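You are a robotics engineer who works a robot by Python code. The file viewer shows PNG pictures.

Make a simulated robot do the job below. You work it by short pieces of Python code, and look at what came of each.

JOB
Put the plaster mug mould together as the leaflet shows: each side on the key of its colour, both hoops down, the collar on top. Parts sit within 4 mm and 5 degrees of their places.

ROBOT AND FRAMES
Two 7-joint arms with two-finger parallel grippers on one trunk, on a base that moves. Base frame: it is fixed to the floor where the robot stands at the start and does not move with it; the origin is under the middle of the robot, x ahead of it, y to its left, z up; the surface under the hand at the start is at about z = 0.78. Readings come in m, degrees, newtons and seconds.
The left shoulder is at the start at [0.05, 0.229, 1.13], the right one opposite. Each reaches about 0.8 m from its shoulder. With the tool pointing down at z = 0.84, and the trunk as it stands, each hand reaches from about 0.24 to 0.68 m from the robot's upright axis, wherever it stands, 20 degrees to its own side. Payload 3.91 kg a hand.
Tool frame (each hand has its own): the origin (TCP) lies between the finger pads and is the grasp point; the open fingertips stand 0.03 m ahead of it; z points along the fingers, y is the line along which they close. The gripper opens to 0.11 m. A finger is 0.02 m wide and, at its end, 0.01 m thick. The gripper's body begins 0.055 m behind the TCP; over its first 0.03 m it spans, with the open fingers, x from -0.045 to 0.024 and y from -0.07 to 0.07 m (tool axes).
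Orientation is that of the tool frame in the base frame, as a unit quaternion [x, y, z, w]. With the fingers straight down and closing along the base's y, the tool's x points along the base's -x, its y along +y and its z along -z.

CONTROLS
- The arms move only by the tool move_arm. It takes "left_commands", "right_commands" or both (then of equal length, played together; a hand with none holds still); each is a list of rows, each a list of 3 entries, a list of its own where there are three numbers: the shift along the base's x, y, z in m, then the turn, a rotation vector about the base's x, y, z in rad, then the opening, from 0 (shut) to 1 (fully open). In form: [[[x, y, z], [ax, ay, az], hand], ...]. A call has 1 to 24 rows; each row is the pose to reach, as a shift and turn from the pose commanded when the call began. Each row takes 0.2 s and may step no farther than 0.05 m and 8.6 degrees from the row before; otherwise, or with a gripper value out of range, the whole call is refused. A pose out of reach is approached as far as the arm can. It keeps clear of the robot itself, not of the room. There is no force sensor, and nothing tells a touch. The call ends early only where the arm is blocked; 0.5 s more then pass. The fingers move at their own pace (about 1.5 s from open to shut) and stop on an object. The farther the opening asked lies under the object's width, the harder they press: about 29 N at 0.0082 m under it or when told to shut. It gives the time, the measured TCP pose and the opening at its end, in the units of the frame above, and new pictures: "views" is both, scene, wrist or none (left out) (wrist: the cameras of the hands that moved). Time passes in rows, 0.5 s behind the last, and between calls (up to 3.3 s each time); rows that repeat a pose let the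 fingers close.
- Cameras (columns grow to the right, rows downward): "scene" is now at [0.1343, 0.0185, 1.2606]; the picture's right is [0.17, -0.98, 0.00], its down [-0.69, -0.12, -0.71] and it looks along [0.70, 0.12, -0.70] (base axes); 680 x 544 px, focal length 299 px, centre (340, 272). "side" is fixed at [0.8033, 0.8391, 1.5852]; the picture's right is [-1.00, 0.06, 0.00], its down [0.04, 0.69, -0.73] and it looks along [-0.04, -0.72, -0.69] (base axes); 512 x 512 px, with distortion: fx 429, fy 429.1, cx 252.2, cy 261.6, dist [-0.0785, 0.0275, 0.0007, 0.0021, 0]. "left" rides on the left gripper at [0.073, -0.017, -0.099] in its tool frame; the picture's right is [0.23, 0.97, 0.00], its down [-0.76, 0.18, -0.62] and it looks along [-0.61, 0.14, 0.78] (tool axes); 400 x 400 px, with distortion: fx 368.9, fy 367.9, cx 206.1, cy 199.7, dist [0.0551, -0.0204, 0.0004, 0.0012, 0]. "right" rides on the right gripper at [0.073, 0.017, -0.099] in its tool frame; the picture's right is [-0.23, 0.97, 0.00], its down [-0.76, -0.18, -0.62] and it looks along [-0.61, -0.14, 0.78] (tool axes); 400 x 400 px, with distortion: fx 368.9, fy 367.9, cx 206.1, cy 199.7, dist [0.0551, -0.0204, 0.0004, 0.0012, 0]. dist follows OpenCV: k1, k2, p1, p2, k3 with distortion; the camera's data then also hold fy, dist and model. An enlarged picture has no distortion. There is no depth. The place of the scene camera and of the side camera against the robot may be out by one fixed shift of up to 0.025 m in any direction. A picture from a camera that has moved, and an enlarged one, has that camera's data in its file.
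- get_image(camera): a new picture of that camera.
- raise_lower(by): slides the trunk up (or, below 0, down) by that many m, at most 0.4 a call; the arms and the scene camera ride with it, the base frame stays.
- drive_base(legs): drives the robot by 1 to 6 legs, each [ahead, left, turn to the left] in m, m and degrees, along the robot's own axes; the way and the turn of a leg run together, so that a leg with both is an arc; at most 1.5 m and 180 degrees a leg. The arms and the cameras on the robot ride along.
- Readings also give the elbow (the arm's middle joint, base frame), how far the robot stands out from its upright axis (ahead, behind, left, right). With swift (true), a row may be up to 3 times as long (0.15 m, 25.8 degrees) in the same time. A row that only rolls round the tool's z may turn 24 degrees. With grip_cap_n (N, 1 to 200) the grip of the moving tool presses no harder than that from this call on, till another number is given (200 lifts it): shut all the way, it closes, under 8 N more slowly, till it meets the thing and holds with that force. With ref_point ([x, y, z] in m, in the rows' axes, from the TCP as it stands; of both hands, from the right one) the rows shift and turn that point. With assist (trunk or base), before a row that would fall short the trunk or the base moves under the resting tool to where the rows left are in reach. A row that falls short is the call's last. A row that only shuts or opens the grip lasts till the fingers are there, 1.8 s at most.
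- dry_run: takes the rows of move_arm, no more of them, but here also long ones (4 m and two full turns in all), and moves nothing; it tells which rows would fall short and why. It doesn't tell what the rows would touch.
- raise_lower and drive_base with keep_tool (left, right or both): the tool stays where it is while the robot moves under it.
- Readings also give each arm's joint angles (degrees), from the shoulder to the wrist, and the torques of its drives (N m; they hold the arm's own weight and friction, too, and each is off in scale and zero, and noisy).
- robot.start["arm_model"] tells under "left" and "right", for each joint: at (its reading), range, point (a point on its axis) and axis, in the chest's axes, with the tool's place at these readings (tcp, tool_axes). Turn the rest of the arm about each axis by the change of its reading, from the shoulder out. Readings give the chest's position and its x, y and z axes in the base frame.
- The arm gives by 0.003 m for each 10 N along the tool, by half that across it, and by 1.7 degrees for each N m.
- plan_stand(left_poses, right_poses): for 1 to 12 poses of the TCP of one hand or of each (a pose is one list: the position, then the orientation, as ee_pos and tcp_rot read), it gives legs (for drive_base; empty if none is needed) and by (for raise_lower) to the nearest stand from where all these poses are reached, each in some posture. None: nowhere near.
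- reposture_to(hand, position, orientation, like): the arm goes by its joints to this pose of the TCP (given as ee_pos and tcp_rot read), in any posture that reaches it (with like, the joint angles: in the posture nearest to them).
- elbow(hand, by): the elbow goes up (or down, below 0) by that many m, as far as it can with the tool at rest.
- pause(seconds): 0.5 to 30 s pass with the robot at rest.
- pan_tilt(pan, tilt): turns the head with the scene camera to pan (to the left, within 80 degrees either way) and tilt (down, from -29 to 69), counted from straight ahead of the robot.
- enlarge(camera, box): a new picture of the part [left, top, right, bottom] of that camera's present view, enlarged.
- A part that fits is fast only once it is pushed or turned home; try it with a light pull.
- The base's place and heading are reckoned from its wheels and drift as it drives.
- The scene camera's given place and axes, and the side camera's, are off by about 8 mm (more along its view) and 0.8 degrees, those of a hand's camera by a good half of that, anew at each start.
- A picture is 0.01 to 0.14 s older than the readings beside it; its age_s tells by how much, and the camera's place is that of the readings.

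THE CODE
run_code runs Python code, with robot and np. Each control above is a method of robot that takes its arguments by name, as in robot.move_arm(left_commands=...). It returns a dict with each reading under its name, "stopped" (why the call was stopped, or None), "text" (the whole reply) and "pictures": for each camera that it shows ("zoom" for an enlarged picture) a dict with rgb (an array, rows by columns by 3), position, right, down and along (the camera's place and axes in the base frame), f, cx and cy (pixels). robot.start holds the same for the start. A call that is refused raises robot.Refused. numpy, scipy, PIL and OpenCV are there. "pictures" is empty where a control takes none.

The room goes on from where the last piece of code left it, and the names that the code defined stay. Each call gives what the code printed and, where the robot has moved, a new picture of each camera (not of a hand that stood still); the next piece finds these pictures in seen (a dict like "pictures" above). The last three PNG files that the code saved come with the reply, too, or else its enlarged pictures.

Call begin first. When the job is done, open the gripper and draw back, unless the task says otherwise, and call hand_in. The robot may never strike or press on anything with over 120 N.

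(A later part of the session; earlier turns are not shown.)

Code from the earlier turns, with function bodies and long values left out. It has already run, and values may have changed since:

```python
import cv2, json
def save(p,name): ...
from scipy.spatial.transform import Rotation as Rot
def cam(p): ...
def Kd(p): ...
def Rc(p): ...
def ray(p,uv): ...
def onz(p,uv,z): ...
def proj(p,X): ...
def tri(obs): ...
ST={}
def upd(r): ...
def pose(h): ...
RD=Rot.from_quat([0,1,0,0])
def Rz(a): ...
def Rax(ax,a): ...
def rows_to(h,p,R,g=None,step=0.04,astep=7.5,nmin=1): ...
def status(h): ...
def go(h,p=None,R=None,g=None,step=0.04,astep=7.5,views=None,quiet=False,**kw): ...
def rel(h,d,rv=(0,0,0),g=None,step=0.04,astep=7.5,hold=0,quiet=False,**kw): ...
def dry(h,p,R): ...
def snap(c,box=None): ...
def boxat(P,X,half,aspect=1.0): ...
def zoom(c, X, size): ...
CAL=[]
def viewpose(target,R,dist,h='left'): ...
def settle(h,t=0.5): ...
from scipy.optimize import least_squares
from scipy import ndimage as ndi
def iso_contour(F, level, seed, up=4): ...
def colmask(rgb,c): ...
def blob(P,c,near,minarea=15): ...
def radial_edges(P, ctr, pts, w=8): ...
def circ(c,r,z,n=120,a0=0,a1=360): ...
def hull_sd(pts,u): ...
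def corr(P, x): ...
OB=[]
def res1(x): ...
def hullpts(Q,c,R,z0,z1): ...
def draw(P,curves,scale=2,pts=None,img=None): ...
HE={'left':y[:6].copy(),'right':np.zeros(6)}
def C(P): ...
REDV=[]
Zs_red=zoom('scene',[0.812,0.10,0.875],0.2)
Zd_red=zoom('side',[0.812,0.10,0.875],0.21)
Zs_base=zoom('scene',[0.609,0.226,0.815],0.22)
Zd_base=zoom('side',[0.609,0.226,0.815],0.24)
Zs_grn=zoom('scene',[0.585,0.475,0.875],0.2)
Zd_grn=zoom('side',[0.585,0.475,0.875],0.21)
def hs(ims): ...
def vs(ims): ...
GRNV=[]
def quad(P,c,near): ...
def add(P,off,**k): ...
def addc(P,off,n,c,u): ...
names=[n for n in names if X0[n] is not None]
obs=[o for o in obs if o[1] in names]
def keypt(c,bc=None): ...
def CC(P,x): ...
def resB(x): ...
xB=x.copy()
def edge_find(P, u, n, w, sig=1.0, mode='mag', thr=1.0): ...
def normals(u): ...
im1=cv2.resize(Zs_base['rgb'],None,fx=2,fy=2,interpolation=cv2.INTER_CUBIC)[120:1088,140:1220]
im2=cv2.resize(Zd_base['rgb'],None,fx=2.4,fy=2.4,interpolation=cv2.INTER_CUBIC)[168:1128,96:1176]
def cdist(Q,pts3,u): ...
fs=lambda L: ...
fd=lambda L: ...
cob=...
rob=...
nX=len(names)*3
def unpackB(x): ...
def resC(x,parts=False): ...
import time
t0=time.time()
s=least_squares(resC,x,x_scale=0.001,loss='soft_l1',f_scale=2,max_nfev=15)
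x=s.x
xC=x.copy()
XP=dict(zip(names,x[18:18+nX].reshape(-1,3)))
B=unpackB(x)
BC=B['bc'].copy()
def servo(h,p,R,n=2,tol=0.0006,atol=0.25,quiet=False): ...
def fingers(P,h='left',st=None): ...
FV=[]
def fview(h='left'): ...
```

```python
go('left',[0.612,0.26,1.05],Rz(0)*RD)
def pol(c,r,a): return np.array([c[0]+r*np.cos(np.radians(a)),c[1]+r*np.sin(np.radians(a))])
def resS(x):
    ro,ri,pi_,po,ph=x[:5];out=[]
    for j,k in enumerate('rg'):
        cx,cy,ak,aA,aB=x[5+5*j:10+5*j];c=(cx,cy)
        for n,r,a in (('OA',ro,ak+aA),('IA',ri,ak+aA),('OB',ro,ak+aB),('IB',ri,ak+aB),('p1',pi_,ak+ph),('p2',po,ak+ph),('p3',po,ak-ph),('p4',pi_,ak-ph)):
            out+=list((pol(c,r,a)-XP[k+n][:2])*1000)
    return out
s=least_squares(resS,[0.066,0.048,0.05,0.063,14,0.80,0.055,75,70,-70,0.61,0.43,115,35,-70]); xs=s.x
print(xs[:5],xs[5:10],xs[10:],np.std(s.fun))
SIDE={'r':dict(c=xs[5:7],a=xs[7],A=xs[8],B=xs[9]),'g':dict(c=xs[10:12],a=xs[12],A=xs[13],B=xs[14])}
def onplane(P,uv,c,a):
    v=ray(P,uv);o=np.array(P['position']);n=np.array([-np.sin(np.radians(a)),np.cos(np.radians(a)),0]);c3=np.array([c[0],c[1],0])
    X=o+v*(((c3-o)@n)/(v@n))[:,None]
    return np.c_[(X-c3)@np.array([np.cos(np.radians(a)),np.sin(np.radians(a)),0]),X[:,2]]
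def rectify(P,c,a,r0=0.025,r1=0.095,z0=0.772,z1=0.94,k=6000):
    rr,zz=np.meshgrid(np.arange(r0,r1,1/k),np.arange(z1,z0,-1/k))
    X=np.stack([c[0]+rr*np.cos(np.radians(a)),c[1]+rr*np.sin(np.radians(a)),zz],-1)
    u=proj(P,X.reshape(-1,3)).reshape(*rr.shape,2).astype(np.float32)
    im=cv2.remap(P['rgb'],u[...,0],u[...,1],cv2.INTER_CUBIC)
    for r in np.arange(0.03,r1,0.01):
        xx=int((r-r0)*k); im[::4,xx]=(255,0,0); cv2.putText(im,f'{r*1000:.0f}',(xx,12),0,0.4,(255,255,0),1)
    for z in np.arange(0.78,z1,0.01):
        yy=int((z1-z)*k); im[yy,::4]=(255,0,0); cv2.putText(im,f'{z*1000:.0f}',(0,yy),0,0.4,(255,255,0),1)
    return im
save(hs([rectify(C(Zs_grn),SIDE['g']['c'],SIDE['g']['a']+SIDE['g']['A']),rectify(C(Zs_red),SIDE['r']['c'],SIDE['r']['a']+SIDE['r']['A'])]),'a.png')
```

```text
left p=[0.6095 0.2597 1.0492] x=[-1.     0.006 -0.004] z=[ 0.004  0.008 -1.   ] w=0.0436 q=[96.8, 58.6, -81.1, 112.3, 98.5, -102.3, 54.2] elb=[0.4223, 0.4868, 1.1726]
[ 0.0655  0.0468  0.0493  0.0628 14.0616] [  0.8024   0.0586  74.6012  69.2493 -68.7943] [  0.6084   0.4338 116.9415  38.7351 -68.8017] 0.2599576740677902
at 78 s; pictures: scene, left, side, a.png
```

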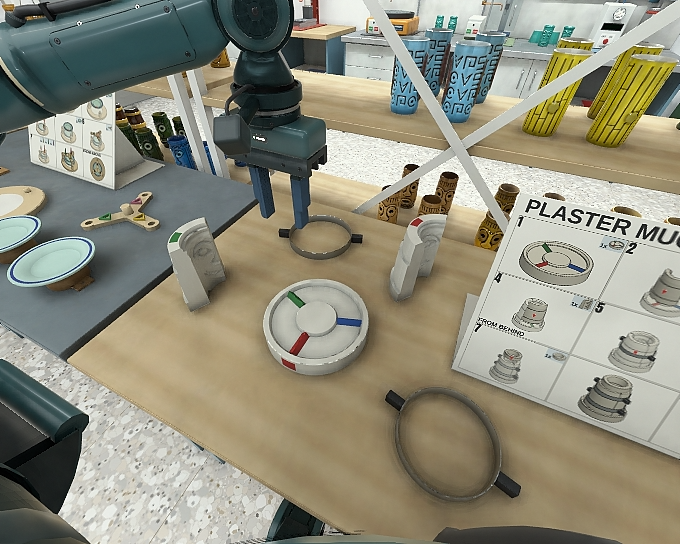

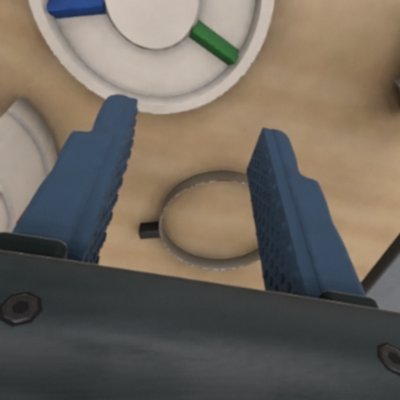

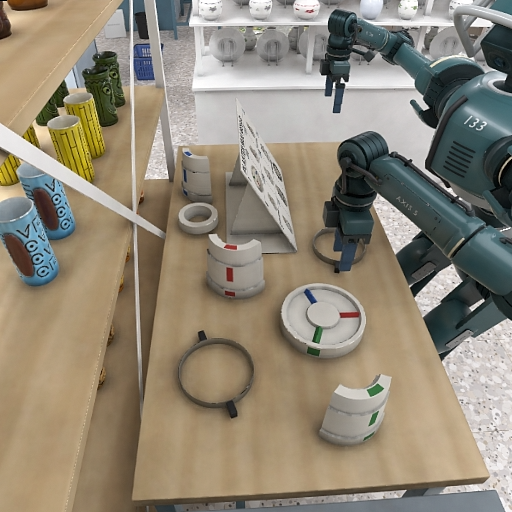

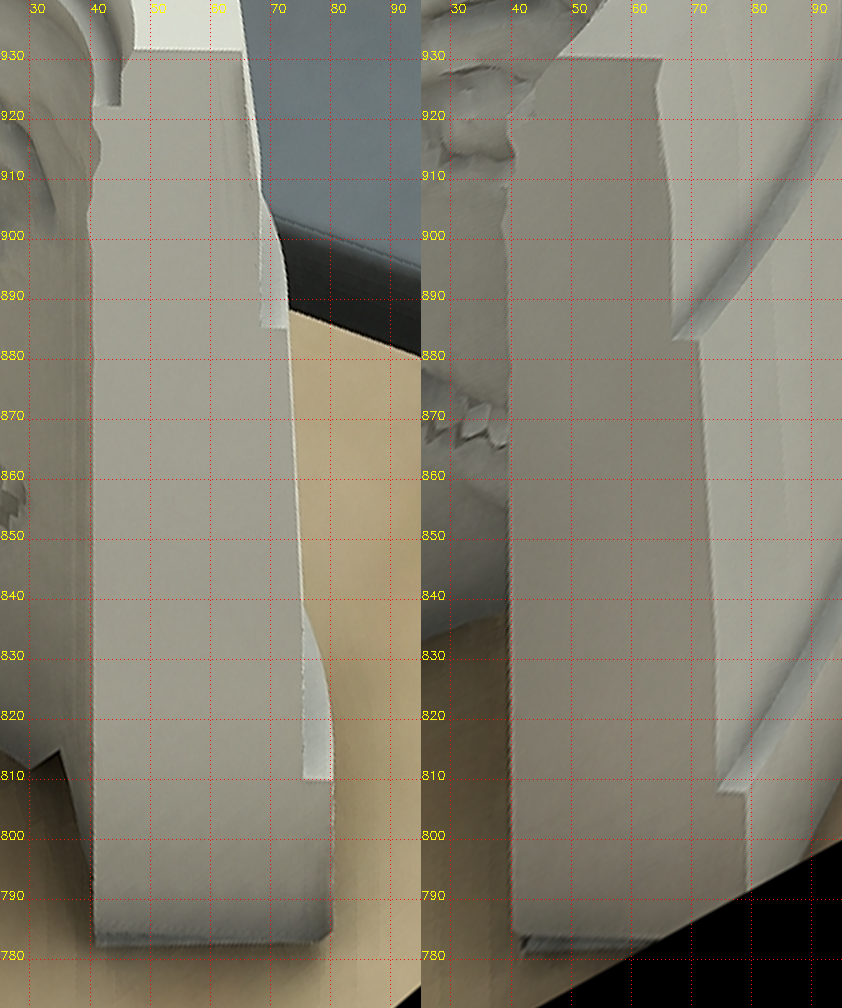

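```python
ZT=0.7815; HS=0.1497
PROF=[(0.080,0.0),(0.080,0.028),(0.0752,0.028),(0.0725,0.103),(0.068,0.103),(0.068,0.128),(0.0655,HS),(0.0468,HS),(0.045,HS-0.004),(0.045,HS-0.0095),(0.040,HS-0.0095),(0.040,0.0),(0.080,0.0)]
ARC={'r':(69.0,-69.0),'g':(38.8,-68.9),'b':(68.9,-38.8)}
def side_curves(k,p,R):
    A,Bq=ARC[k];cs=[]
    for r,z in ((0.0655,HS),(0.0468,HS),(0.0725,0.103),(0.080,0.028),(0.080,0.002)):
        cs.append(circ((0,0),r,z,40,Bq,A))
    for a in (A,Bq):
        cs.append(np.array([[r*np.cos(np.radians(a)),r*np.sin(np.radians(a)),z] for r,z in PROF]))
    cs.append(np.r_[circ((0,0),0.0493,HS,6,-14.06,14.06),circ((0,0),0.0628,HS,6,14.06,-14.06),circ((0,0),0.0493,HS,1,-14.06,-14.06)])
    return [np.array(p)+R.apply(c) for c in cs]
pr=np.r_[SIDE['r']['c'],ZT];Rr_=Rz(SIDE['r']['a'])
Rg=Rz(SIDE['r']['a']-90)*RD; pg=np.r_[pol(SIDE['r']['c'],0.0534,SIDE['r']['a']),ZT+HS-0.012]
print(pg,dry('left',pg+[0,0,0.09],Rg),dry('left',pg,Rg))
go('left',pg+[0,0,0.09],Rg,g=0.5)
go('left',pg+[0,0,0.052],Rg); servo('left',pg+[0,0,0.052],Rg)
def look(h,c,curves,size=0.2,name='a.png',hand=True,sc=1):
    Ps=[zoom('scene',c,size),zoom('side',c,size*1.05)]+([snap(h)] if hand else [])
    save(hs([draw(C(P),curves,sc if P['cam']!=h else 1.36*sc) for P in Ps]),name)
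    return Ps
Ps=look('left',pg+[0,0,-0.02],side_curves('r',pr,Rr_)+fingers(None,'left',ST))
```

```text
[0.8166 0.1101 0.9192] every row is in reach every row is in reach
left p=[0.8162 0.1075 1.0116] x=[-0.966  0.26   0.003] z=[-0.004 -0.003 -1.   ] w=0.0548 q=[93.8, 8.1, -85.4, 41.6, 89.0, -96.4, 18.3] elb=[0.5554, 0.2558, 1.1689]
left p=[0.8172 0.1097 0.9685] x=[-0.964  0.267 -0.004] z=[ 0.004 -0.001 -1.   ] w=0.0548 q=[89.7, 9.2, -85.8, 43.6, 86.6, -92.4, 18.5] elb=[0.5541, 0.2596, 1.1478]
err mm [ 1.158  -0.2707  0.8   ] deg [ 0.0982 -0.1289  0.1161]
left p=[0.8154 0.1104 0.9704] x=[-0.964  0.267  0.002] z=[-0.002 -0.002 -1.   ] w=0.0548 q=[90.2, 9.2, -86.7, 43.2, 88.0, -92.5, 18.2] elb=[0.5536, 0.2567, 1.1507]
at 83 s; pictures: scene, left, side, a.png
```

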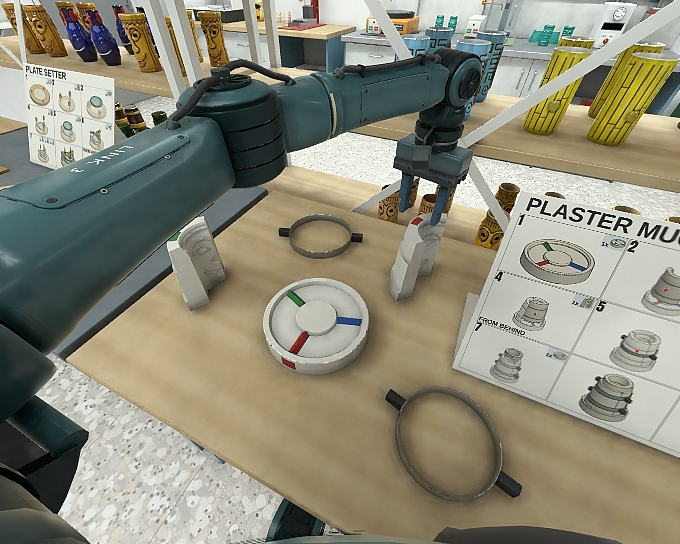

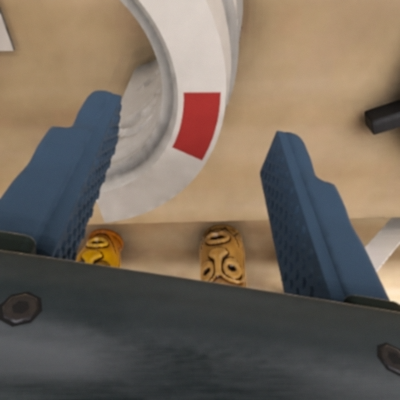

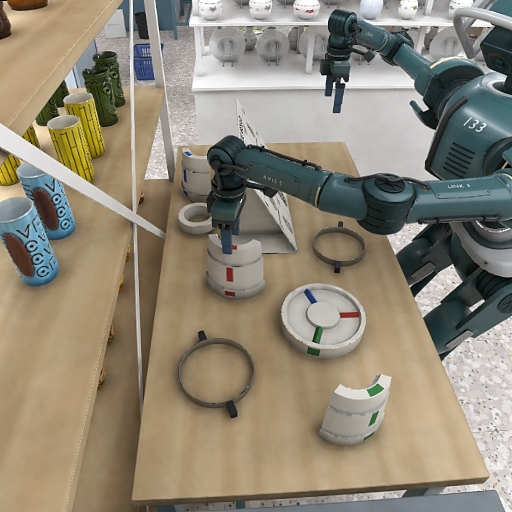

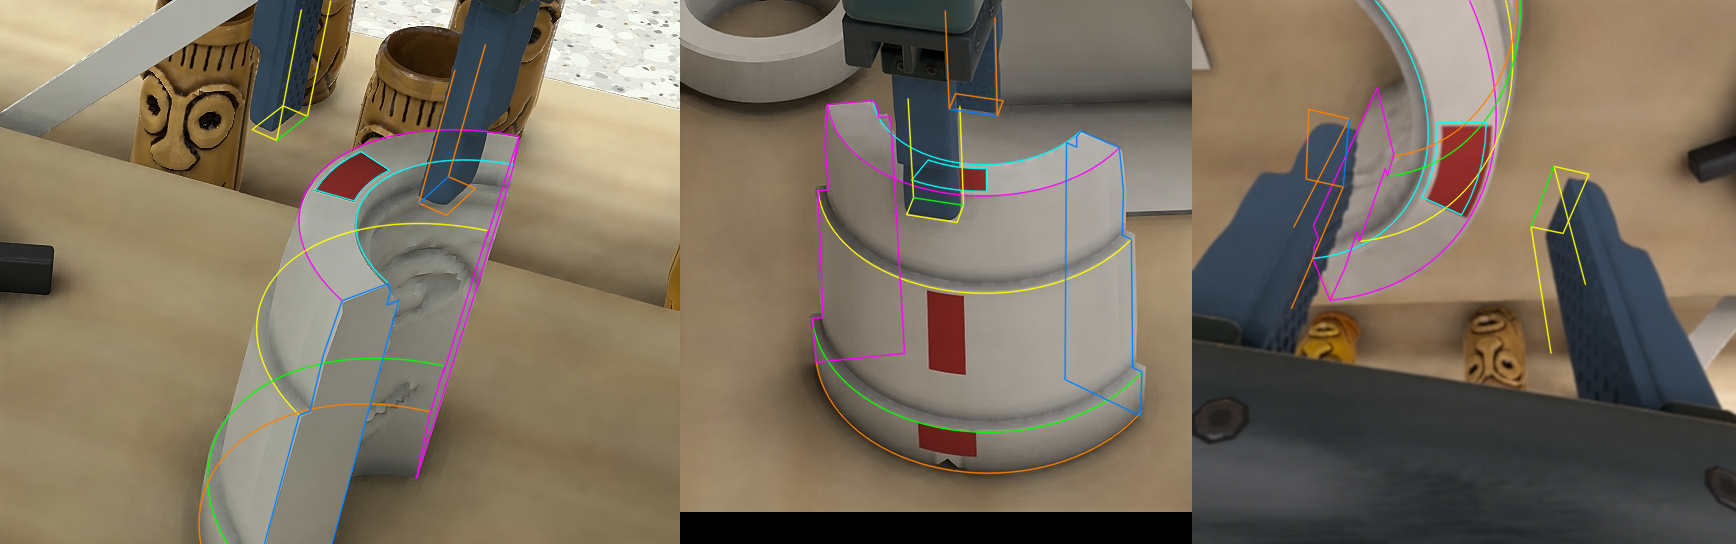

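```python
def intool(P,h='left'):
    p=np.array(P['st'][h+'_ee_pos']);R=Rot.from_quat(P['st'][h+'_tcp_rot'])
    return R.inv().apply(P['position']-p), R.inv()*Rot.from_matrix(Rc(P))
allP=CAL+REDV[::2]+GRNV[::2]+[FV[-1][2],Ps[2]]
T=[intool(P) for P in allP]; Rm=Rot.concatenate([t[1] for t in T]).mean()
for t in T: print(t[0]*1000,np.degrees((t[1]*Rm.inv()).as_rotvec()))
for i in range(3):
    r=upd(robot.pause(seconds=0.5)); print(status('left'),ST['chest position'])
```

```text
[ 73.9494 -14.3075 -98.3834] [0.0599 0.0129 0.028 ]
[ 75.1608 -16.828  -97.1737] [ 0.0204 -0.0311  0.0072]
[ 75.7399 -18.0399 -98.8676] [ 0.0592 -0.0412  0.0395]
[ 72.4985 -17.8744 -97.7163] [-0.0118  0.068   0.0264]
[ 73.5314 -16.4676 -97.5947] [ 0.0579 -0.0368  0.0202]
[ 74.5442 -15.7924 -95.7635] [-0.0497  0.0512  0.1745]
[ 72.8385 -15.8991 -98.5026] [0.0703 0.0657 0.081 ]
[ 72.2299 -15.4929 -98.7528] [-0.1761  0.09    0.0708]
[ 72.0243 -15.1555 -98.2085] [-0.0281  0.0107 -0.0195]
[ 72.7589 -14.6366 -98.842 ] [ 0.1449 -0.0052 -0.0239]
[ 73.2329 -16.2587 -97.4329] [ 0.0974 -0.045  -0.0358]
[ 75.7753 -17.6399 -98.5261] [-0.117   0.0825 -0.0445]
[ 75.2581 -16.4825 -98.2158] [-0.1422 -0.097   0.1377]
[ 72.0348 -15.9257 -96.5155] [ 0.0945  0.0242 -0.2247]
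[ 74.4591 -16.0486 -97.6029] [ 0.005  -0.0423 -0.1998]
[ 72.685  -14.3591 -98.6029] [ 0.022  -0.0307  0.0521]
[ 76.8715 -17.5375 -98.1066] [-0.0553 -0.0591 -0.0134]
[ 74.3789 -17.8    -98.49  ] [ 0.0093  0.0242 -0.0477]
[ 72.9891 -17.3219 -97.5272] [-0.2253  0.0464  0.0287]
[ 72.9219 -13.6728 -98.5448] [ 0.1645 -0.0874 -0.0568]
left p=[0.8154 0.1103 0.9703] x=[-0.964  0.267  0.002] z=[-0.002 -0.002 -1.   ] w=0.0548 q=[90.2, 9.2, -86.7, 43.2, 88.0, -92.5, 18.2] elb=[0.5536, 0.2567, 1.1507] [0.1994, 0.0018, 1.147]
left p=[0.8154 0.1102 0.9704] x=[-0.964  0.267  0.002] z=[-0.002 -0.002 -1.   ] w=0.0548 q=[90.2, 9.2, -86.7, 43.2, 88.0, -92.5, 18.2] elb=[0.5536, 0.2567, 1.1507] [0.1993, 0.0018, 1.147]
left p=[0.8154 0.1102 0.9704] x=[-0.964  0.267  0.002] z=[-0.002 -0.002 -1.   ] w=0.0548 q=[90.2, 9.2, -86.7, 43.2, 88.0, -92.5, 18.2] elb=[0.5536, 0.2567, 1.1507] [0.1993, 0.0018, 1.147]
at 84 s; pictures: scene, side
```

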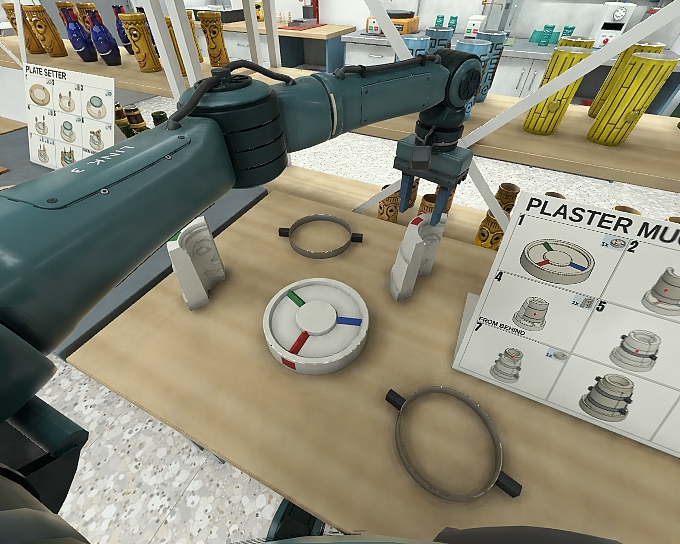

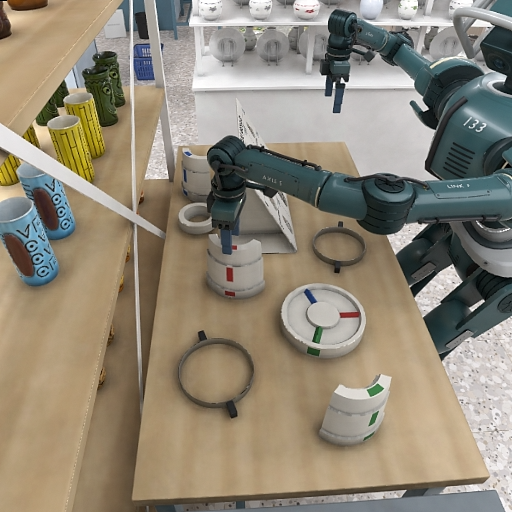

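```python
rel('left',[0.0007,0,-0.0512],step=0.02,hold=1)
Ps0=look('left',pg+[0,0,-0.05],side_curves('r',pr,Rr_)+fingers(None,'left',ST),name='a.png')
rel('left',[0,0,0],g=0.33)
rel('left',[0,0,0],g=0.0,hold=4)
Ps1=look('left',pg+[0,0,-0.05],side_curves('r',pr,Rr_)+fingers(None,'left',ST),name='b.png')
```

```text
left p=[0.8172 0.11   0.9206] x=[-0.964  0.267 -0.004] z=[ 0.004 -0.001 -1.   ] w=0.0548 q=[85.3, 9.0, -87.2, 42.9, 85.2, -87.8, 18.2] elb=[0.5577, 0.2604, 1.1207]
left p=[0.8171 0.1098 0.9208] x=[-0.964  0.267 -0.004] z=[ 0.004 -0.001 -1.   ] w=0.0366 q=[85.3, 9.0, -87.2, 43.0, 85.2, -87.8, 18.2] elb=[0.5577, 0.2604, 1.1207]
left p=[0.8168 0.109  0.9199] x=[-0.963  0.269 -0.002] z=[ 0.002 -0.    -1.   ] w=0.0299 q=[85.3, 9.0, -87.1, 43.0, 85.3, -87.8, 18.2] elb=[0.5569, 0.2596, 1.1223]
at 87 s; pictures: scene, left, side, a.png, b.png
```

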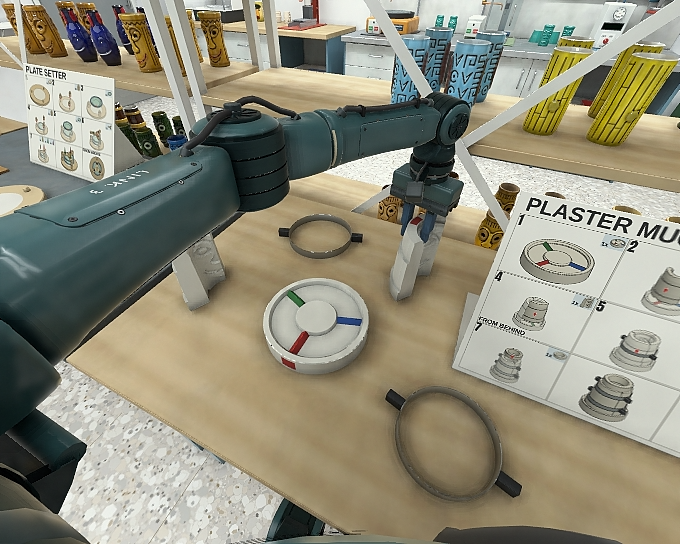

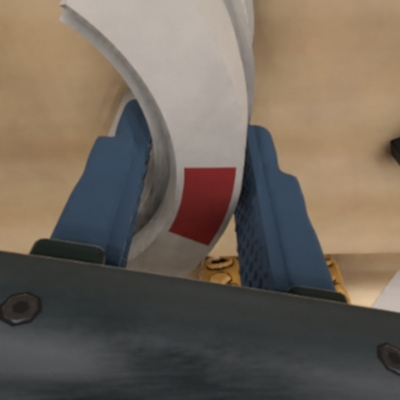

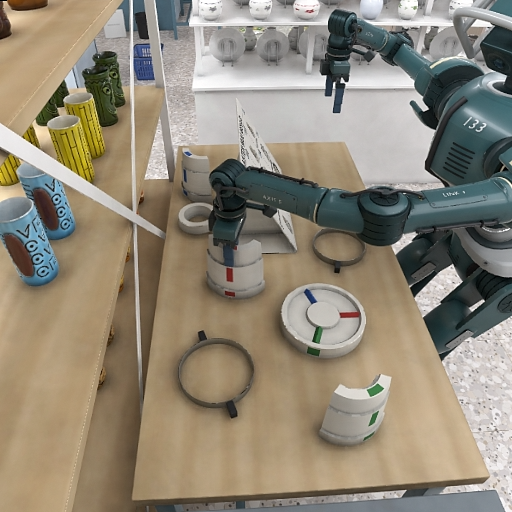

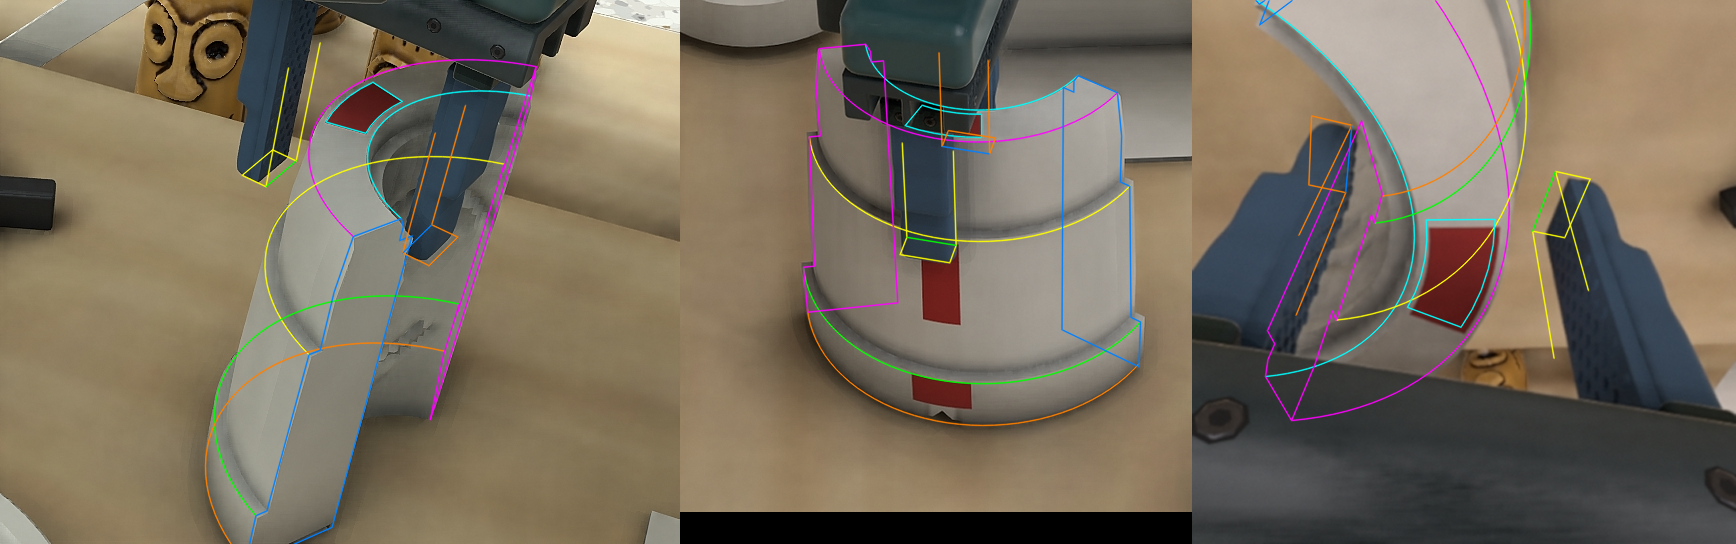

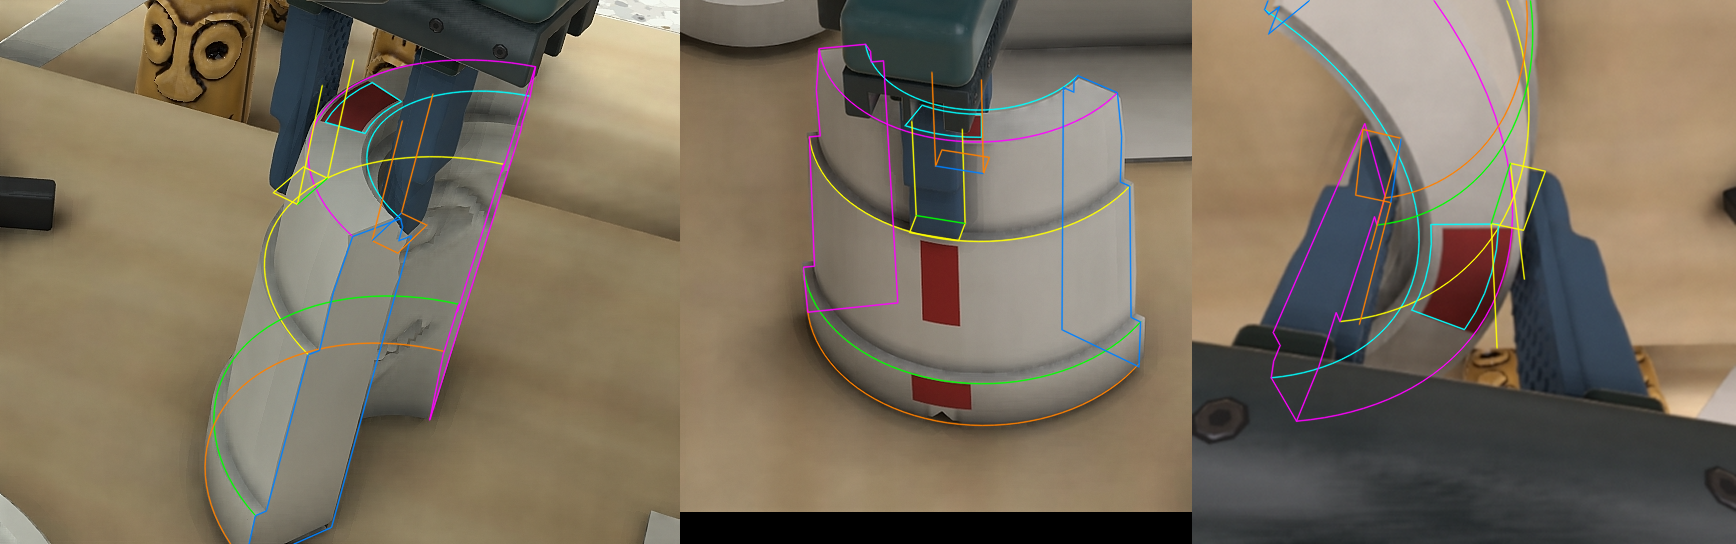

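```python
def oncyl(P,uv,c,r):
    v=ray(P,uv);o=np.array(P['position'])-[c[0],c[1],0]
    a=(v[:,:2]**2).sum(1);b=2*v[:,:2]@o[:2];cc=o[:2]@o[:2]-r*r
    t=(-b-np.sqrt(b*b-4*a*cc))/(2*a);X=o+v*t[:,None]
    return np.c_[np.degrees(np.arctan2(X[:,1],X[:,0])),X[:,2]]
print(oncyl(C(Zd_red),[(229,268),(267,274)],SIDE['r']['c'],0.0728)-[SIDE['r']['a'],ZT])
print(oncyl(C(Zd_red),[(269,354),(231,349)],SIDE['r']['c'],0.0742)-[SIDE['r']['a'],ZT])
print(oncyl(C(Zd_red),[(220,402),(279,412),(280,438),(221,427),(251,441)],SIDE['r']['c'],0.080)-[SIDE['r']['a'],ZT])
print(oncyl(C(Zd_grn),[(301,289),(325,274)],SIDE['g']['c'],0.0728)-[SIDE['g']['a'],ZT])
print(oncyl(C(Zd_grn),[(303,331),(280,345)],SIDE['g']['c'],0.0742)-[SIDE['g']['a'],ZT])
rel('left',[0,0,0.012],step=0.006)
rel('left',[0,0,0.05],step=0.015,hold=2)
Ps2=look('left',pg+[0,0,0.0],side_curves('r',pr+[0,0,0.062],Rr_),name='a.png',size=0.22)
```

```text
[[-5.9468  0.1007]
 [ 6.3365  0.1007]]
[[ 6.2823  0.0563]
 [-6.156   0.0556]]
[[-8.8146  0.0282]
 [ 9.3632  0.028 ]
 [ 9.4213  0.0119]
 [-8.9392  0.0127]
 [ 0.5093  0.0082]]
[[-4.2532  0.102 ]
 [ 6.2051  0.1014]]
[[ 5.7096  0.0541]
 [-4.5228  0.0553]]
left p=[0.818  0.1107 0.9313] x=[-0.964  0.266 -0.002] z=[ 0.002  0.002 -1.   ] w=0.0299 q=[86.9, 9.0, -88.7, 43.1, 87.1, -88.2, 18.4] elb=[0.5576, 0.261, 1.1308]
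left p=[0.8176 0.111  0.9808] x=[-0.964  0.266 -0.002] z=[ 0.002 -0.    -1.   ] w=0.0 q=[91.0, 9.4, -86.3, 43.9, 87.8, -93.2, 18.7] elb=[0.5561, 0.2617, 1.1557]
at 90 s; pictures: scene, left, side, a.png
```

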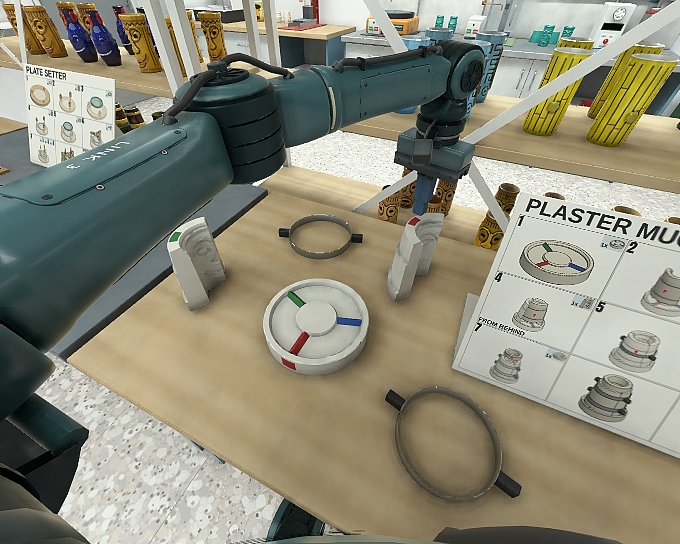

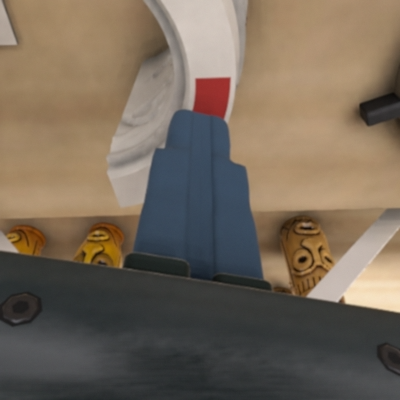

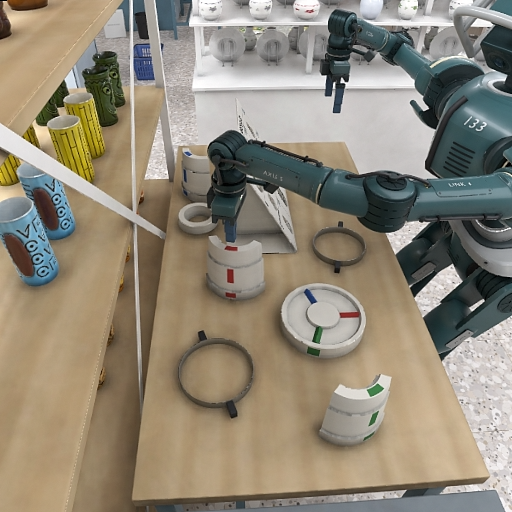

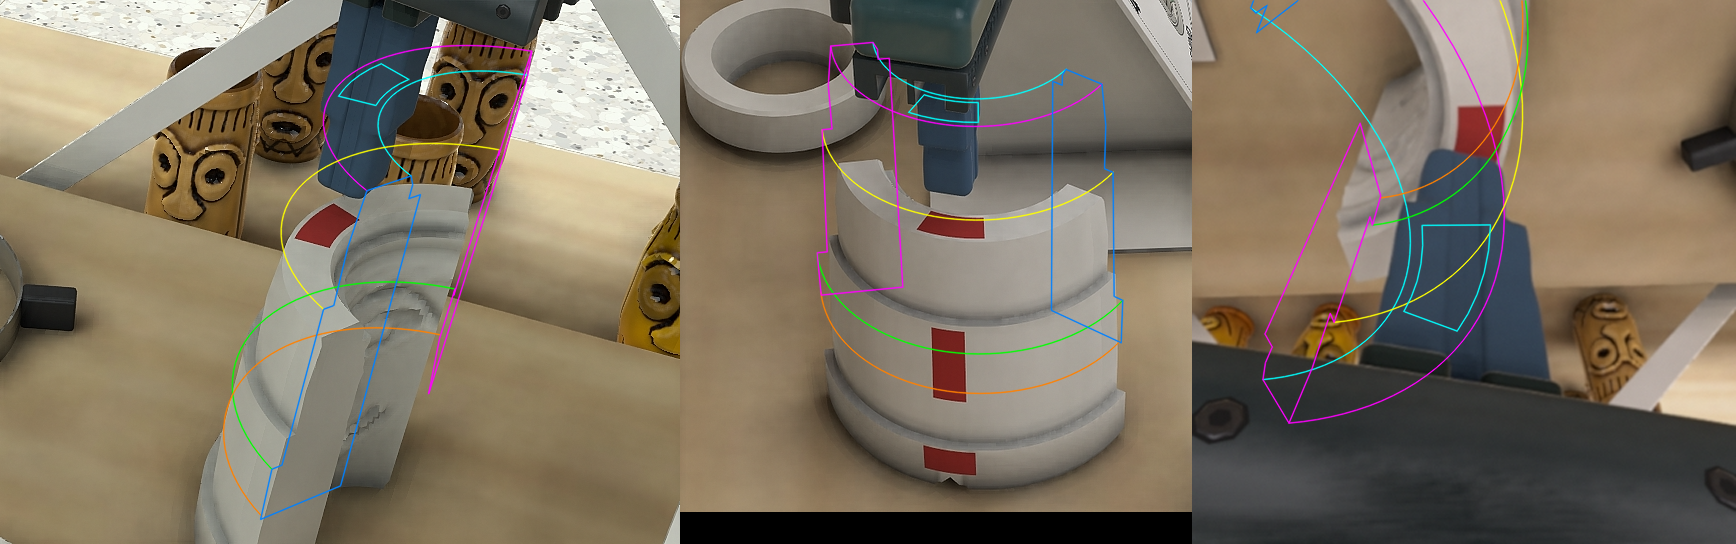

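```python
PZ=np.array([0,0.028,0.02801,0.103,0.10301,0.128,HS]);PRr=np.array([0.080,0.080,0.0752,0.0725,0.068,0.068,0.0655])
def inside_side(k,X,eps=0.0008):
    r=np.hypot(X[...,0],X[...,1]);a=np.degrees(np.arctan2(X[...,1],X[...,0]));z=X[...,2];A,Bq=ARC[k]
    rin=np.where(z>HS-0.0095-eps,0.046,0.040)
    ro=np.minimum(np.interp(z,PZ,PRr),np.interp(z+eps,PZ,PRr))
    return (z>eps)&(z<HS-eps)&(r>rin+eps)&(r<ro-eps)&(a<A-0.8)&(a>Bq+0.8)
def inside_base(X,bc):
    r=np.hypot(X[...,0]-bc[0],X[...,1]-bc[1]);z=X[...,2]
    return (r<0.0955)&((z<0.811)|((z<0.8192)&((r>0.085)|(r<0.036))))
def inside_grip(X,h,st):
    p=np.array(st[h+'_ee_pos']);R=Rot.from_quat(st[h+'_tcp_rot']);w=st[h+'_grip_width']/2
    L=(X-p)@R.as_matrix();x,yy,z=L[...,0],abs(L[...,1]),L[...,2]
    return ((abs(x)<0.013)&(yy>w-0.002)&(yy<w+0.022)&(z<0.033)&(z>-0.06))|((z<-0.052)&(z>-0.25)&(yy<0.075)&(x>-0.05)&(x<0.03))|((z<-0.08)&(z>-0.2)&(yy<0.04)&(x>0)&(x<0.105))
def seg3(a,b,n): return np.linspace(np.array(a,float),np.array(b,float),n)
def rz(r,a,z): return np.array([r*np.cos(np.radians(a)),r*np.sin(np.radians(a)),z])
def side_model(k,camL):
    A,Bq=ARC[k];cs=[]
    for r,z,w in ((0.0655,HS,1),(0.0468,HS,0.5),(0.0725,0.103,0.4),(0.080,0.028,0.4),(0.0797,0.002,0.5),(0.0403,0.002,0.3)):
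        cs.append((circ((0,0),r,z,30,Bq+2,A-2),w))
    for a in (A,Bq):
        for (r0,z0,r1,z1,n) in ((0.080,0.004,0.080,0.026,5),(0.0752,0.031,0.0725,0.101,12),(0.068,0.106,0.068,0.127,5),(0.0678,0.130,0.0657,HS-0.002,4),(0.064,HS,0.048,HS,5),(0.040,0.135,0.040,0.005,18),(0.042,0.002,0.078,0.002,6)):
            cs.append((seg3(rz(r0,a,z0),rz(r1,a,z1),n),1.0))
    cs+=[(circ((0,0),0.0493,HS,5,-11,11),1.5),(circ((0,0),0.0628,HS,5,-11,11),1.5)]
    for s in (1,-1):
        cs.append((seg3(rz(0.051,s*14.06,HS),rz(0.061,s*14.06,HS),4),1.5))
        hw=6.2 if k=='r' else 5.2
        cs.append((seg3(rz(0.0729,s*hw+0.2,0.097),rz(0.0742,s*hw+0.2,0.059),8),1.0))
    # silhouettes
    d=np.hypot(camL[0],camL[1]);ac=np.degrees(np.arctan2(camL[1],camL[0]))
    for (r0,z0,r1,z1,n) in ((0.080,0.004,0.080,0.026,5),(0.0752,0.031,0.0725,0.101,12),(0.068,0.106,0.068,0.127,5)):
        sl=(r1-r0)/(z1-z0); rc=r0+sl*(camL[2]-z0)
        if abs(rc)<d:
            for s in (1,-1):
                a=(ac+s*np.degrees(np.arccos(rc/d))+180)%360-180
                if Bq+2<a<A-2: cs.append((seg3(rz(r0,a,z0),rz(r1,a,z1),n),1.0))
    return cs
PLACED={}
def visible(P,X,solids):
    o=np.array(P['position']);v=o-X;L=np.linalg.norm(v,axis=1,keepdims=True);v=v/L
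    t=np.r_[np.arange(0.002,0.05,0.001),np.arange(0.05,0.3,0.003)]
    Y=X[:,None,:]+v[:,None,:]*np.minimum(t[None,:,None],L[:,None,:]-0.045)
    occ=np.zeros(Y.shape[:2],bool)
    for f in solids: occ|=f(Y)
    return ~occ.any(1)
def fit_model(Ps,model,p,R,solids,ws=(0.004,0.002,0.001,0.001),free=(0,1,2,3,4,5),prior=(0.01,0.1),own=None,show=None):
    p=np.array(p,float);p00,R00=p.copy(),R;free=list(free)
    for wm in ws:
        data=[]
        for P in Ps:
            Q=C(P);sc=Q['f']/np.dot(p-Q['position'],Q['along'])
            sol=list(solids)+([lambda Y:own((Y-p)@R.as_matrix())] if own else [])
            XL=[];N=[];W=[]
            for c,w in model(R.inv().apply(Q['position']-p)):
                XL.append(c);N.append(normals(proj(Q,p+R.apply(c))));W+=[w]*len(c)
            XL=np.concatenate(XL);N=np.concatenate(N);W=np.array(W);X=p+R.apply(XL)
            vis=visible(Q,X,sol);XL,N,W,X=XL[vis],N[vis],W[vis],X[vis]
            if len(X)==0: continue
            u,ok=edge_find(P,proj(Q,X),N,max(2.5,wm*sc),thr=1.5)
            data.append((Q,XL[ok],N[ok],W[ok]*(0.5 if P['cam'] in('left','right') else 1),u[ok],sc))
        def res(z):
            x=np.zeros(6);x[free]=z;pp=p+x[:3];RR=Rot.from_rotvec(x[3:])*R
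            o=[W*((proj(Q,pp+RR.apply(XL))-u)*N).sum(1)/sc*1000 for Q,XL,N,W,u,sc in data if len(XL)]
            return np.r_[np.concatenate(o),0.4*(pp-p00)/prior[0],0.4*(RR*R00.inv()).as_rotvec()/prior[1]]
        s=least_squares(res,np.zeros(len(free)),x_scale=0.001,loss='cauchy',f_scale=max(0.35,wm*250))
        x=np.zeros(6);x[free]=s.x;p=p+x[:3];R=Rot.from_rotvec(x[3:])*R
    if show:
        ims=[]
        for Q,XL,N,W,u,sc in data:
            k=1.5 if Q['cam'] not in('left','right') else 1.5
            im=cv2.resize(Q['rgb'],None,fx=k,fy=k,interpolation=cv2.INTER_CUBIC)
            for a in (proj(Q,p+R.apply(XL)) if len(XL) else []): cv2.circle(im,tuple(np.round(((a+0.5)*k-0.5)*16).astype(int)),20,(255,0,255),-1,cv2.LINE_AA,4)
            ims.append(im)
        save(hs(ims),show)
    return p,R,np.median(abs(s.fun)),len(s.fun)
def gsol(st=None):
    st=dict(ST) if st is None else st
    return [lambda Y,h=h:inside_grip(Y,h,st) for h in('left','right')]
def fit_side(k,Ps,p,R,extra=(),**kw):
    sol=gsol(Ps[0]['st'])+list(extra)+[lambda Y:inside_base(Y,BC)]+[lambda Y,kk=kk,v=v:inside_side(kk,(Y-v[0])@v[1].as_matrix(),0) for kk,v in PLACED.items() if kk!=k]
    p,R,e,n=fit_model(Ps,lambda c:side_model(k,c),p,R,sol,own=lambda Y:inside_side(k,Y),**kw)
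    z=R.apply([0,0,1]);xx=R.apply([1,0,0])
    print(f'{k}: p={p} yaw={np.degrees(np.arctan2(xx[1],xx[0]))%360:.2f} lean(deg x,y)={np.degrees(z[:2])} res={e:.2f} n={n}')
    return p,R
fit_side('r',[Zs_red,Zd_red],pr,Rr_)
fit_side('r',Ps1[:2],pr,Rr_)
pr2,Rr2=fit_side('r',Ps2[:2],pr+[0,0.003,0],Rr_,show='a.png')
for q in (Ps0,Ps1,Ps2): print(q[0]['st']['left_joint torques'])
save(hs([cv2.resize(Ps1[0]['rgb'][0:330,220:560],None,fx=2.4,fy=2.4,interpolation=cv2.INTER_CUBIC),cv2.resize(Ps1[2]['rgb'],None,fx=2,fy=2,interpolation=cv2.INTER_CUBIC)]),'b.png')
```

```text
r: p=[0.8031 0.0584 0.781 ] yaw=74.89 lean(deg x,y)=[-0.1558 -0.0559] res=0.22 n=430
r: p=[0.8026 0.0585 0.7823] yaw=74.16 lean(deg x,y)=[-0.3409  0.4785] res=0.23 n=313
r: p=[0.8029 0.0629 0.7813] yaw=76.01 lean(deg x,y)=[-0.0867  0.0465] res=0.24 n=381
[14.0, -0.62, 3.72, 0.24, -0.03, -0.06, 0.03]
[14.57, 2.82, 3.41, -0.99, -0.7, -0.26, 0.0]
[14.12, -0.54, 4.09, -0.48, 0.02, -0.08, 0.01]
at 90 s; pictures: a.png, b.png
```

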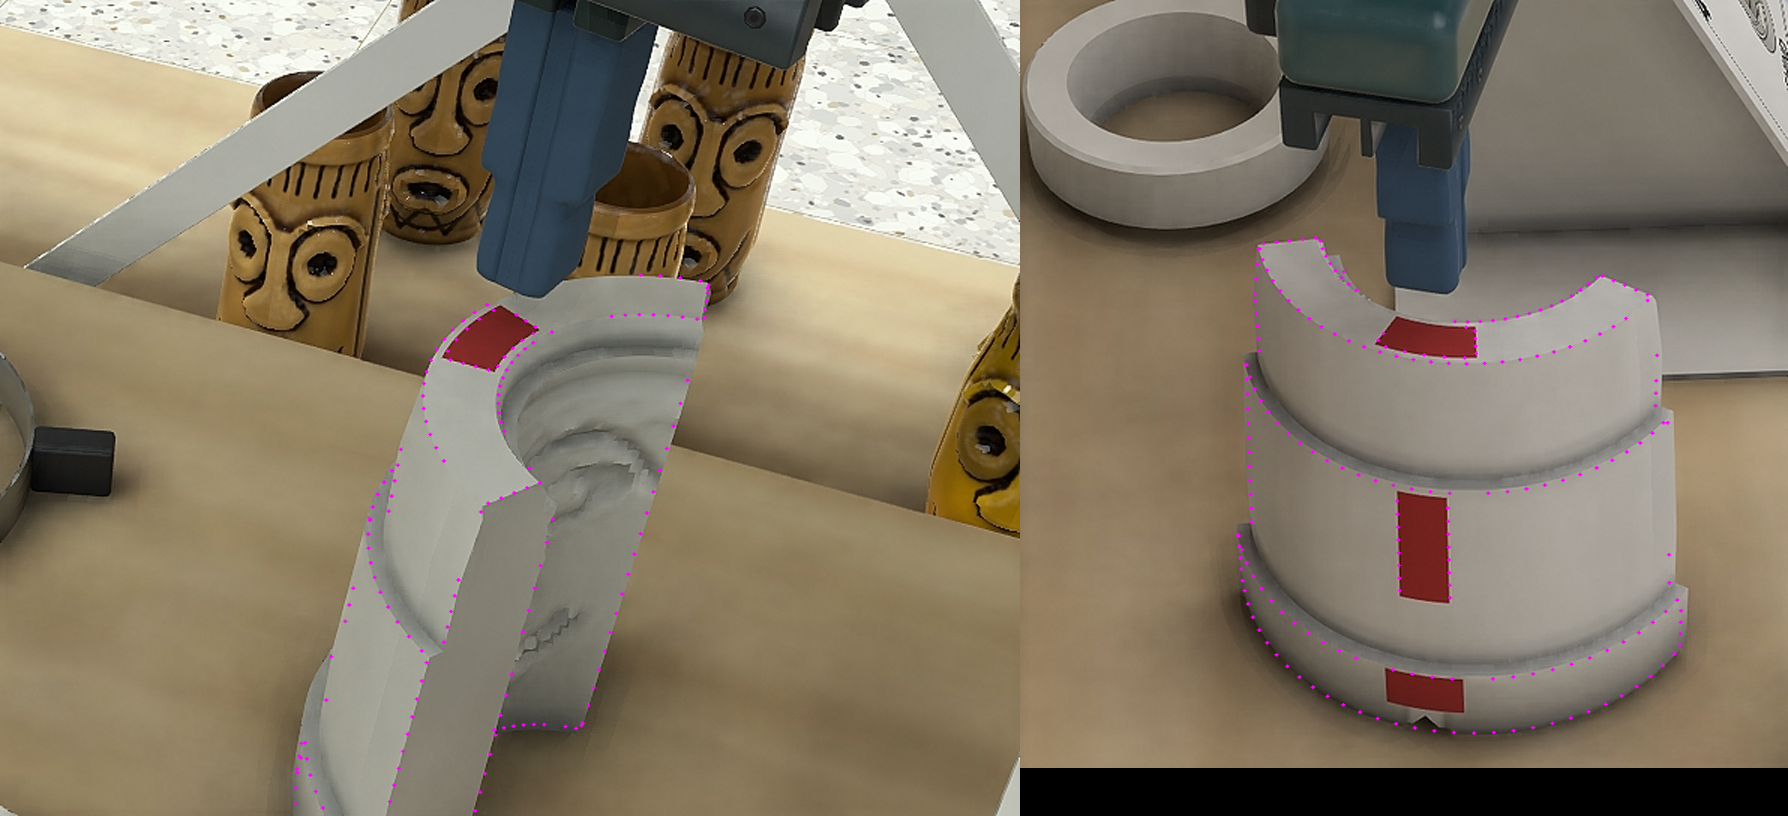

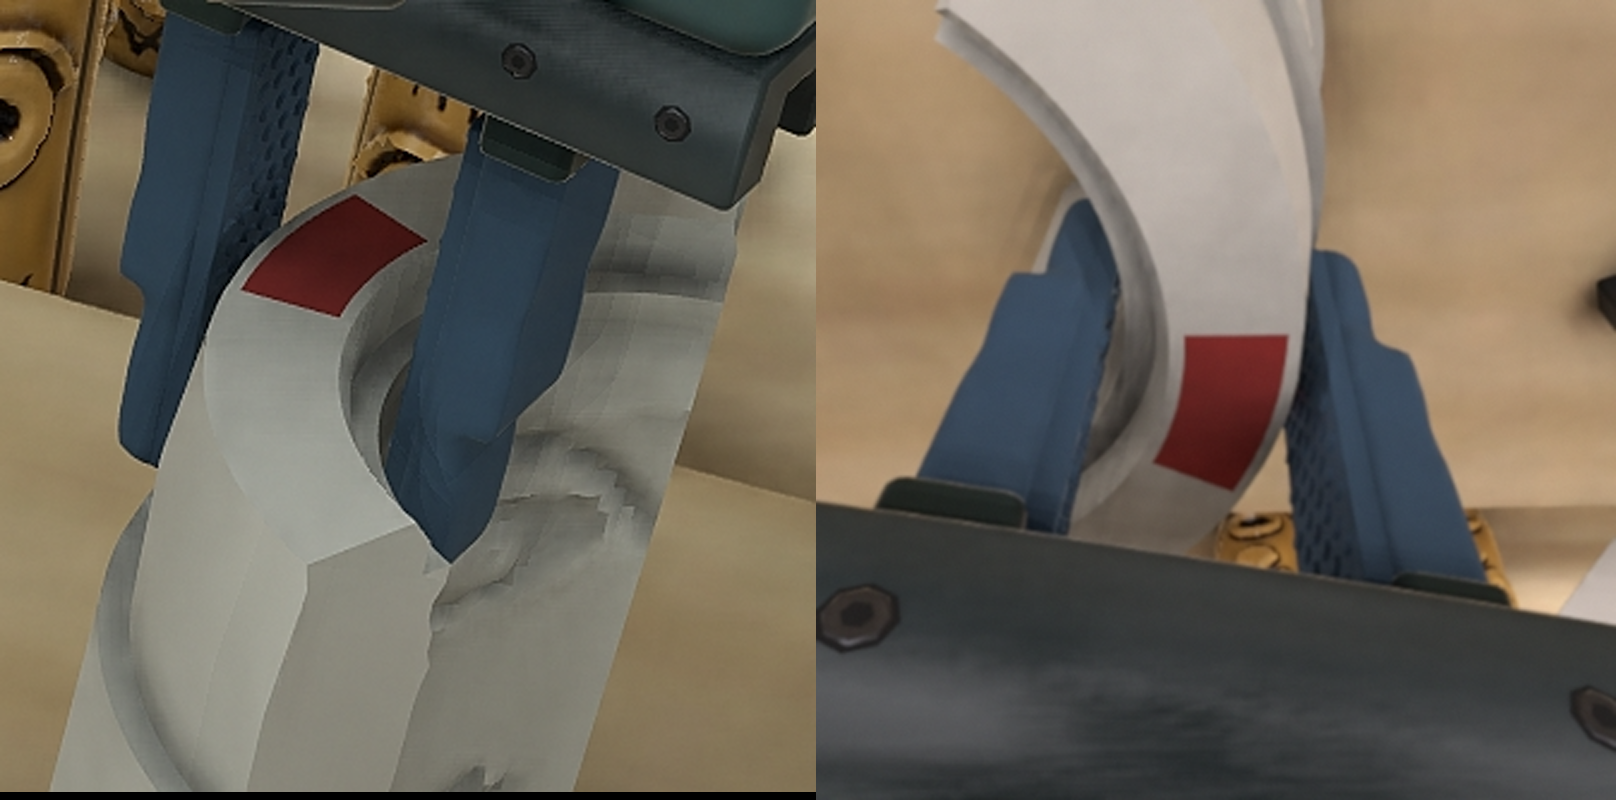

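```python
def yawof(R):
    xx=R.apply([1,0,0]); return np.degrees(np.arctan2(xx[1],xx[0]))
a=yawof(Rr2); Rg=Rz(a-90)*RD; pg=np.r_[pol(pr2,0.054,a),ZT+HS-0.040]
rel('left',[0,0,0],g=0.52,quiet=True)
go('left',pg+[0,0,0.08],Rg)
rel('left',[0,0,-0.08],step=0.02,hold=1); print(pg,ST['left_joint torques'])
rel('left',[0,0,0],g=0.40,quiet=True)
rel('left',[0,0,0],g=0.0,hold=4); print(ST['left_joint torques'])
def meas(k,h,p,R,size=0.22,show=None,**kw):
    c=p+R.apply([0.04,0,0.075])
    Ps=[zoom('scene',c,size),zoom('side',c,size*1.05)]
    p,R=fit_side(k,Ps,p,R,show=show,**kw)
    return p,R,Ps
p1,R1,_=meas('r','left',pr2,Rr2)
for i in range(2):
    rel('left',[0,0,0.004],hold=2); print(ST['left_joint torques'])
    p1,R1,_=meas('r','left',p1+[0,0,0.002],R1,show='a.png')
upd(robot.pause(seconds=2)); print(status('left'),ST['left_joint torques'])
p1,R1,_=meas('r','left',p1,R1,show='a.png')
```

```text
left p=[0.8157 0.1158 0.9716] x=[-0.97   0.242 -0.004] z=[ 0.004  0.001 -1.   ] w=0.0572 q=[90.0, 10.5, -86.4, 45.1, 87.3, -92.4, 20.3] elb=[0.5543, 0.265, 1.1499]
left p=[0.8168 0.1161 0.8913] x=[-0.97   0.242 -0.004] z=[ 0.004  0.001 -1.   ] w=0.0572 q=[83.2, 9.3, -89.6, 42.4, 85.8, -84.4, 18.9] elb=[0.5532, 0.2624, 1.1126]
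[0.8159 0.1153 0.8912] [14.18, 0.55, 3.58, 0.21, -0.11, -0.03, 0.0]
left p=[0.8163 0.1149 0.8921] x=[-0.97   0.242 -0.003] z=[ 0.004  0.003 -1.   ] w=0.0358 q=[83.2, 9.4, -89.6, 42.6, 85.7, -84.5, 19.2] elb=[0.5532, 0.2624, 1.1126]
[14.32, 0.05, 3.54, -0.11, -0.11, 0.06, -0.02]
r: p=[0.8022 0.0641 0.783 ] yaw=77.32 lean(deg x,y)=[-0.2717 -0.2572] res=0.14 n=250
left p=[0.8165 0.1153 0.8922] x=[-0.97   0.244 -0.002] z=[ 0.002  0.002 -1.   ] w=0.0358 q=[83.2, 9.5, -89.5, 42.9, 85.7, -84.5, 19.2] elb=[0.5543, 0.264, 1.1092]
[17.59, 0.16, 5.34, 0.16, 0.04, -0.15, 0.01]
r: p=[0.8021 0.0643 0.7831] yaw=77.14 lean(deg x,y)=[-0.2275 -0.133 ] res=0.14 n=254
left p=[0.8162 0.1153 0.8962] x=[-0.97   0.244 -0.001] z=[ 0.002  0.004 -1.   ] w=0.0354 q=[83.5, 9.4, -89.3, 42.7, 85.7, -84.9, 19.1] elb=[0.5566, 0.2629, 1.1156]
[18.17, 0.36, 4.89, 0.48, 0.07, -0.03, 0.04]
r: p=[0.8031 0.0643 0.7867] yaw=77.25 lean(deg x,y)=[-0.2276 -0.2154] res=0.16 n=245
left p=[0.8162 0.1153 0.8962] x=[-0.97   0.244 -0.003] z=[ 0.004  0.003 -1.   ] w=0.0354 q=[83.5, 9.4, -89.3, 42.7, 85.7, -84.9, 19.1] elb=[0.5566, 0.2629, 1.1156] [17.91, -0.41, 4.84, 0.58, 0.09, -0.04, 0.01]
r: p=[0.803  0.0642 0.7868] yaw=77.15 lean(deg x,y)=[-0.1515 -0.2335] res=0.17 n=248
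at 98 s; pictures: scene, left, side, a.png
```

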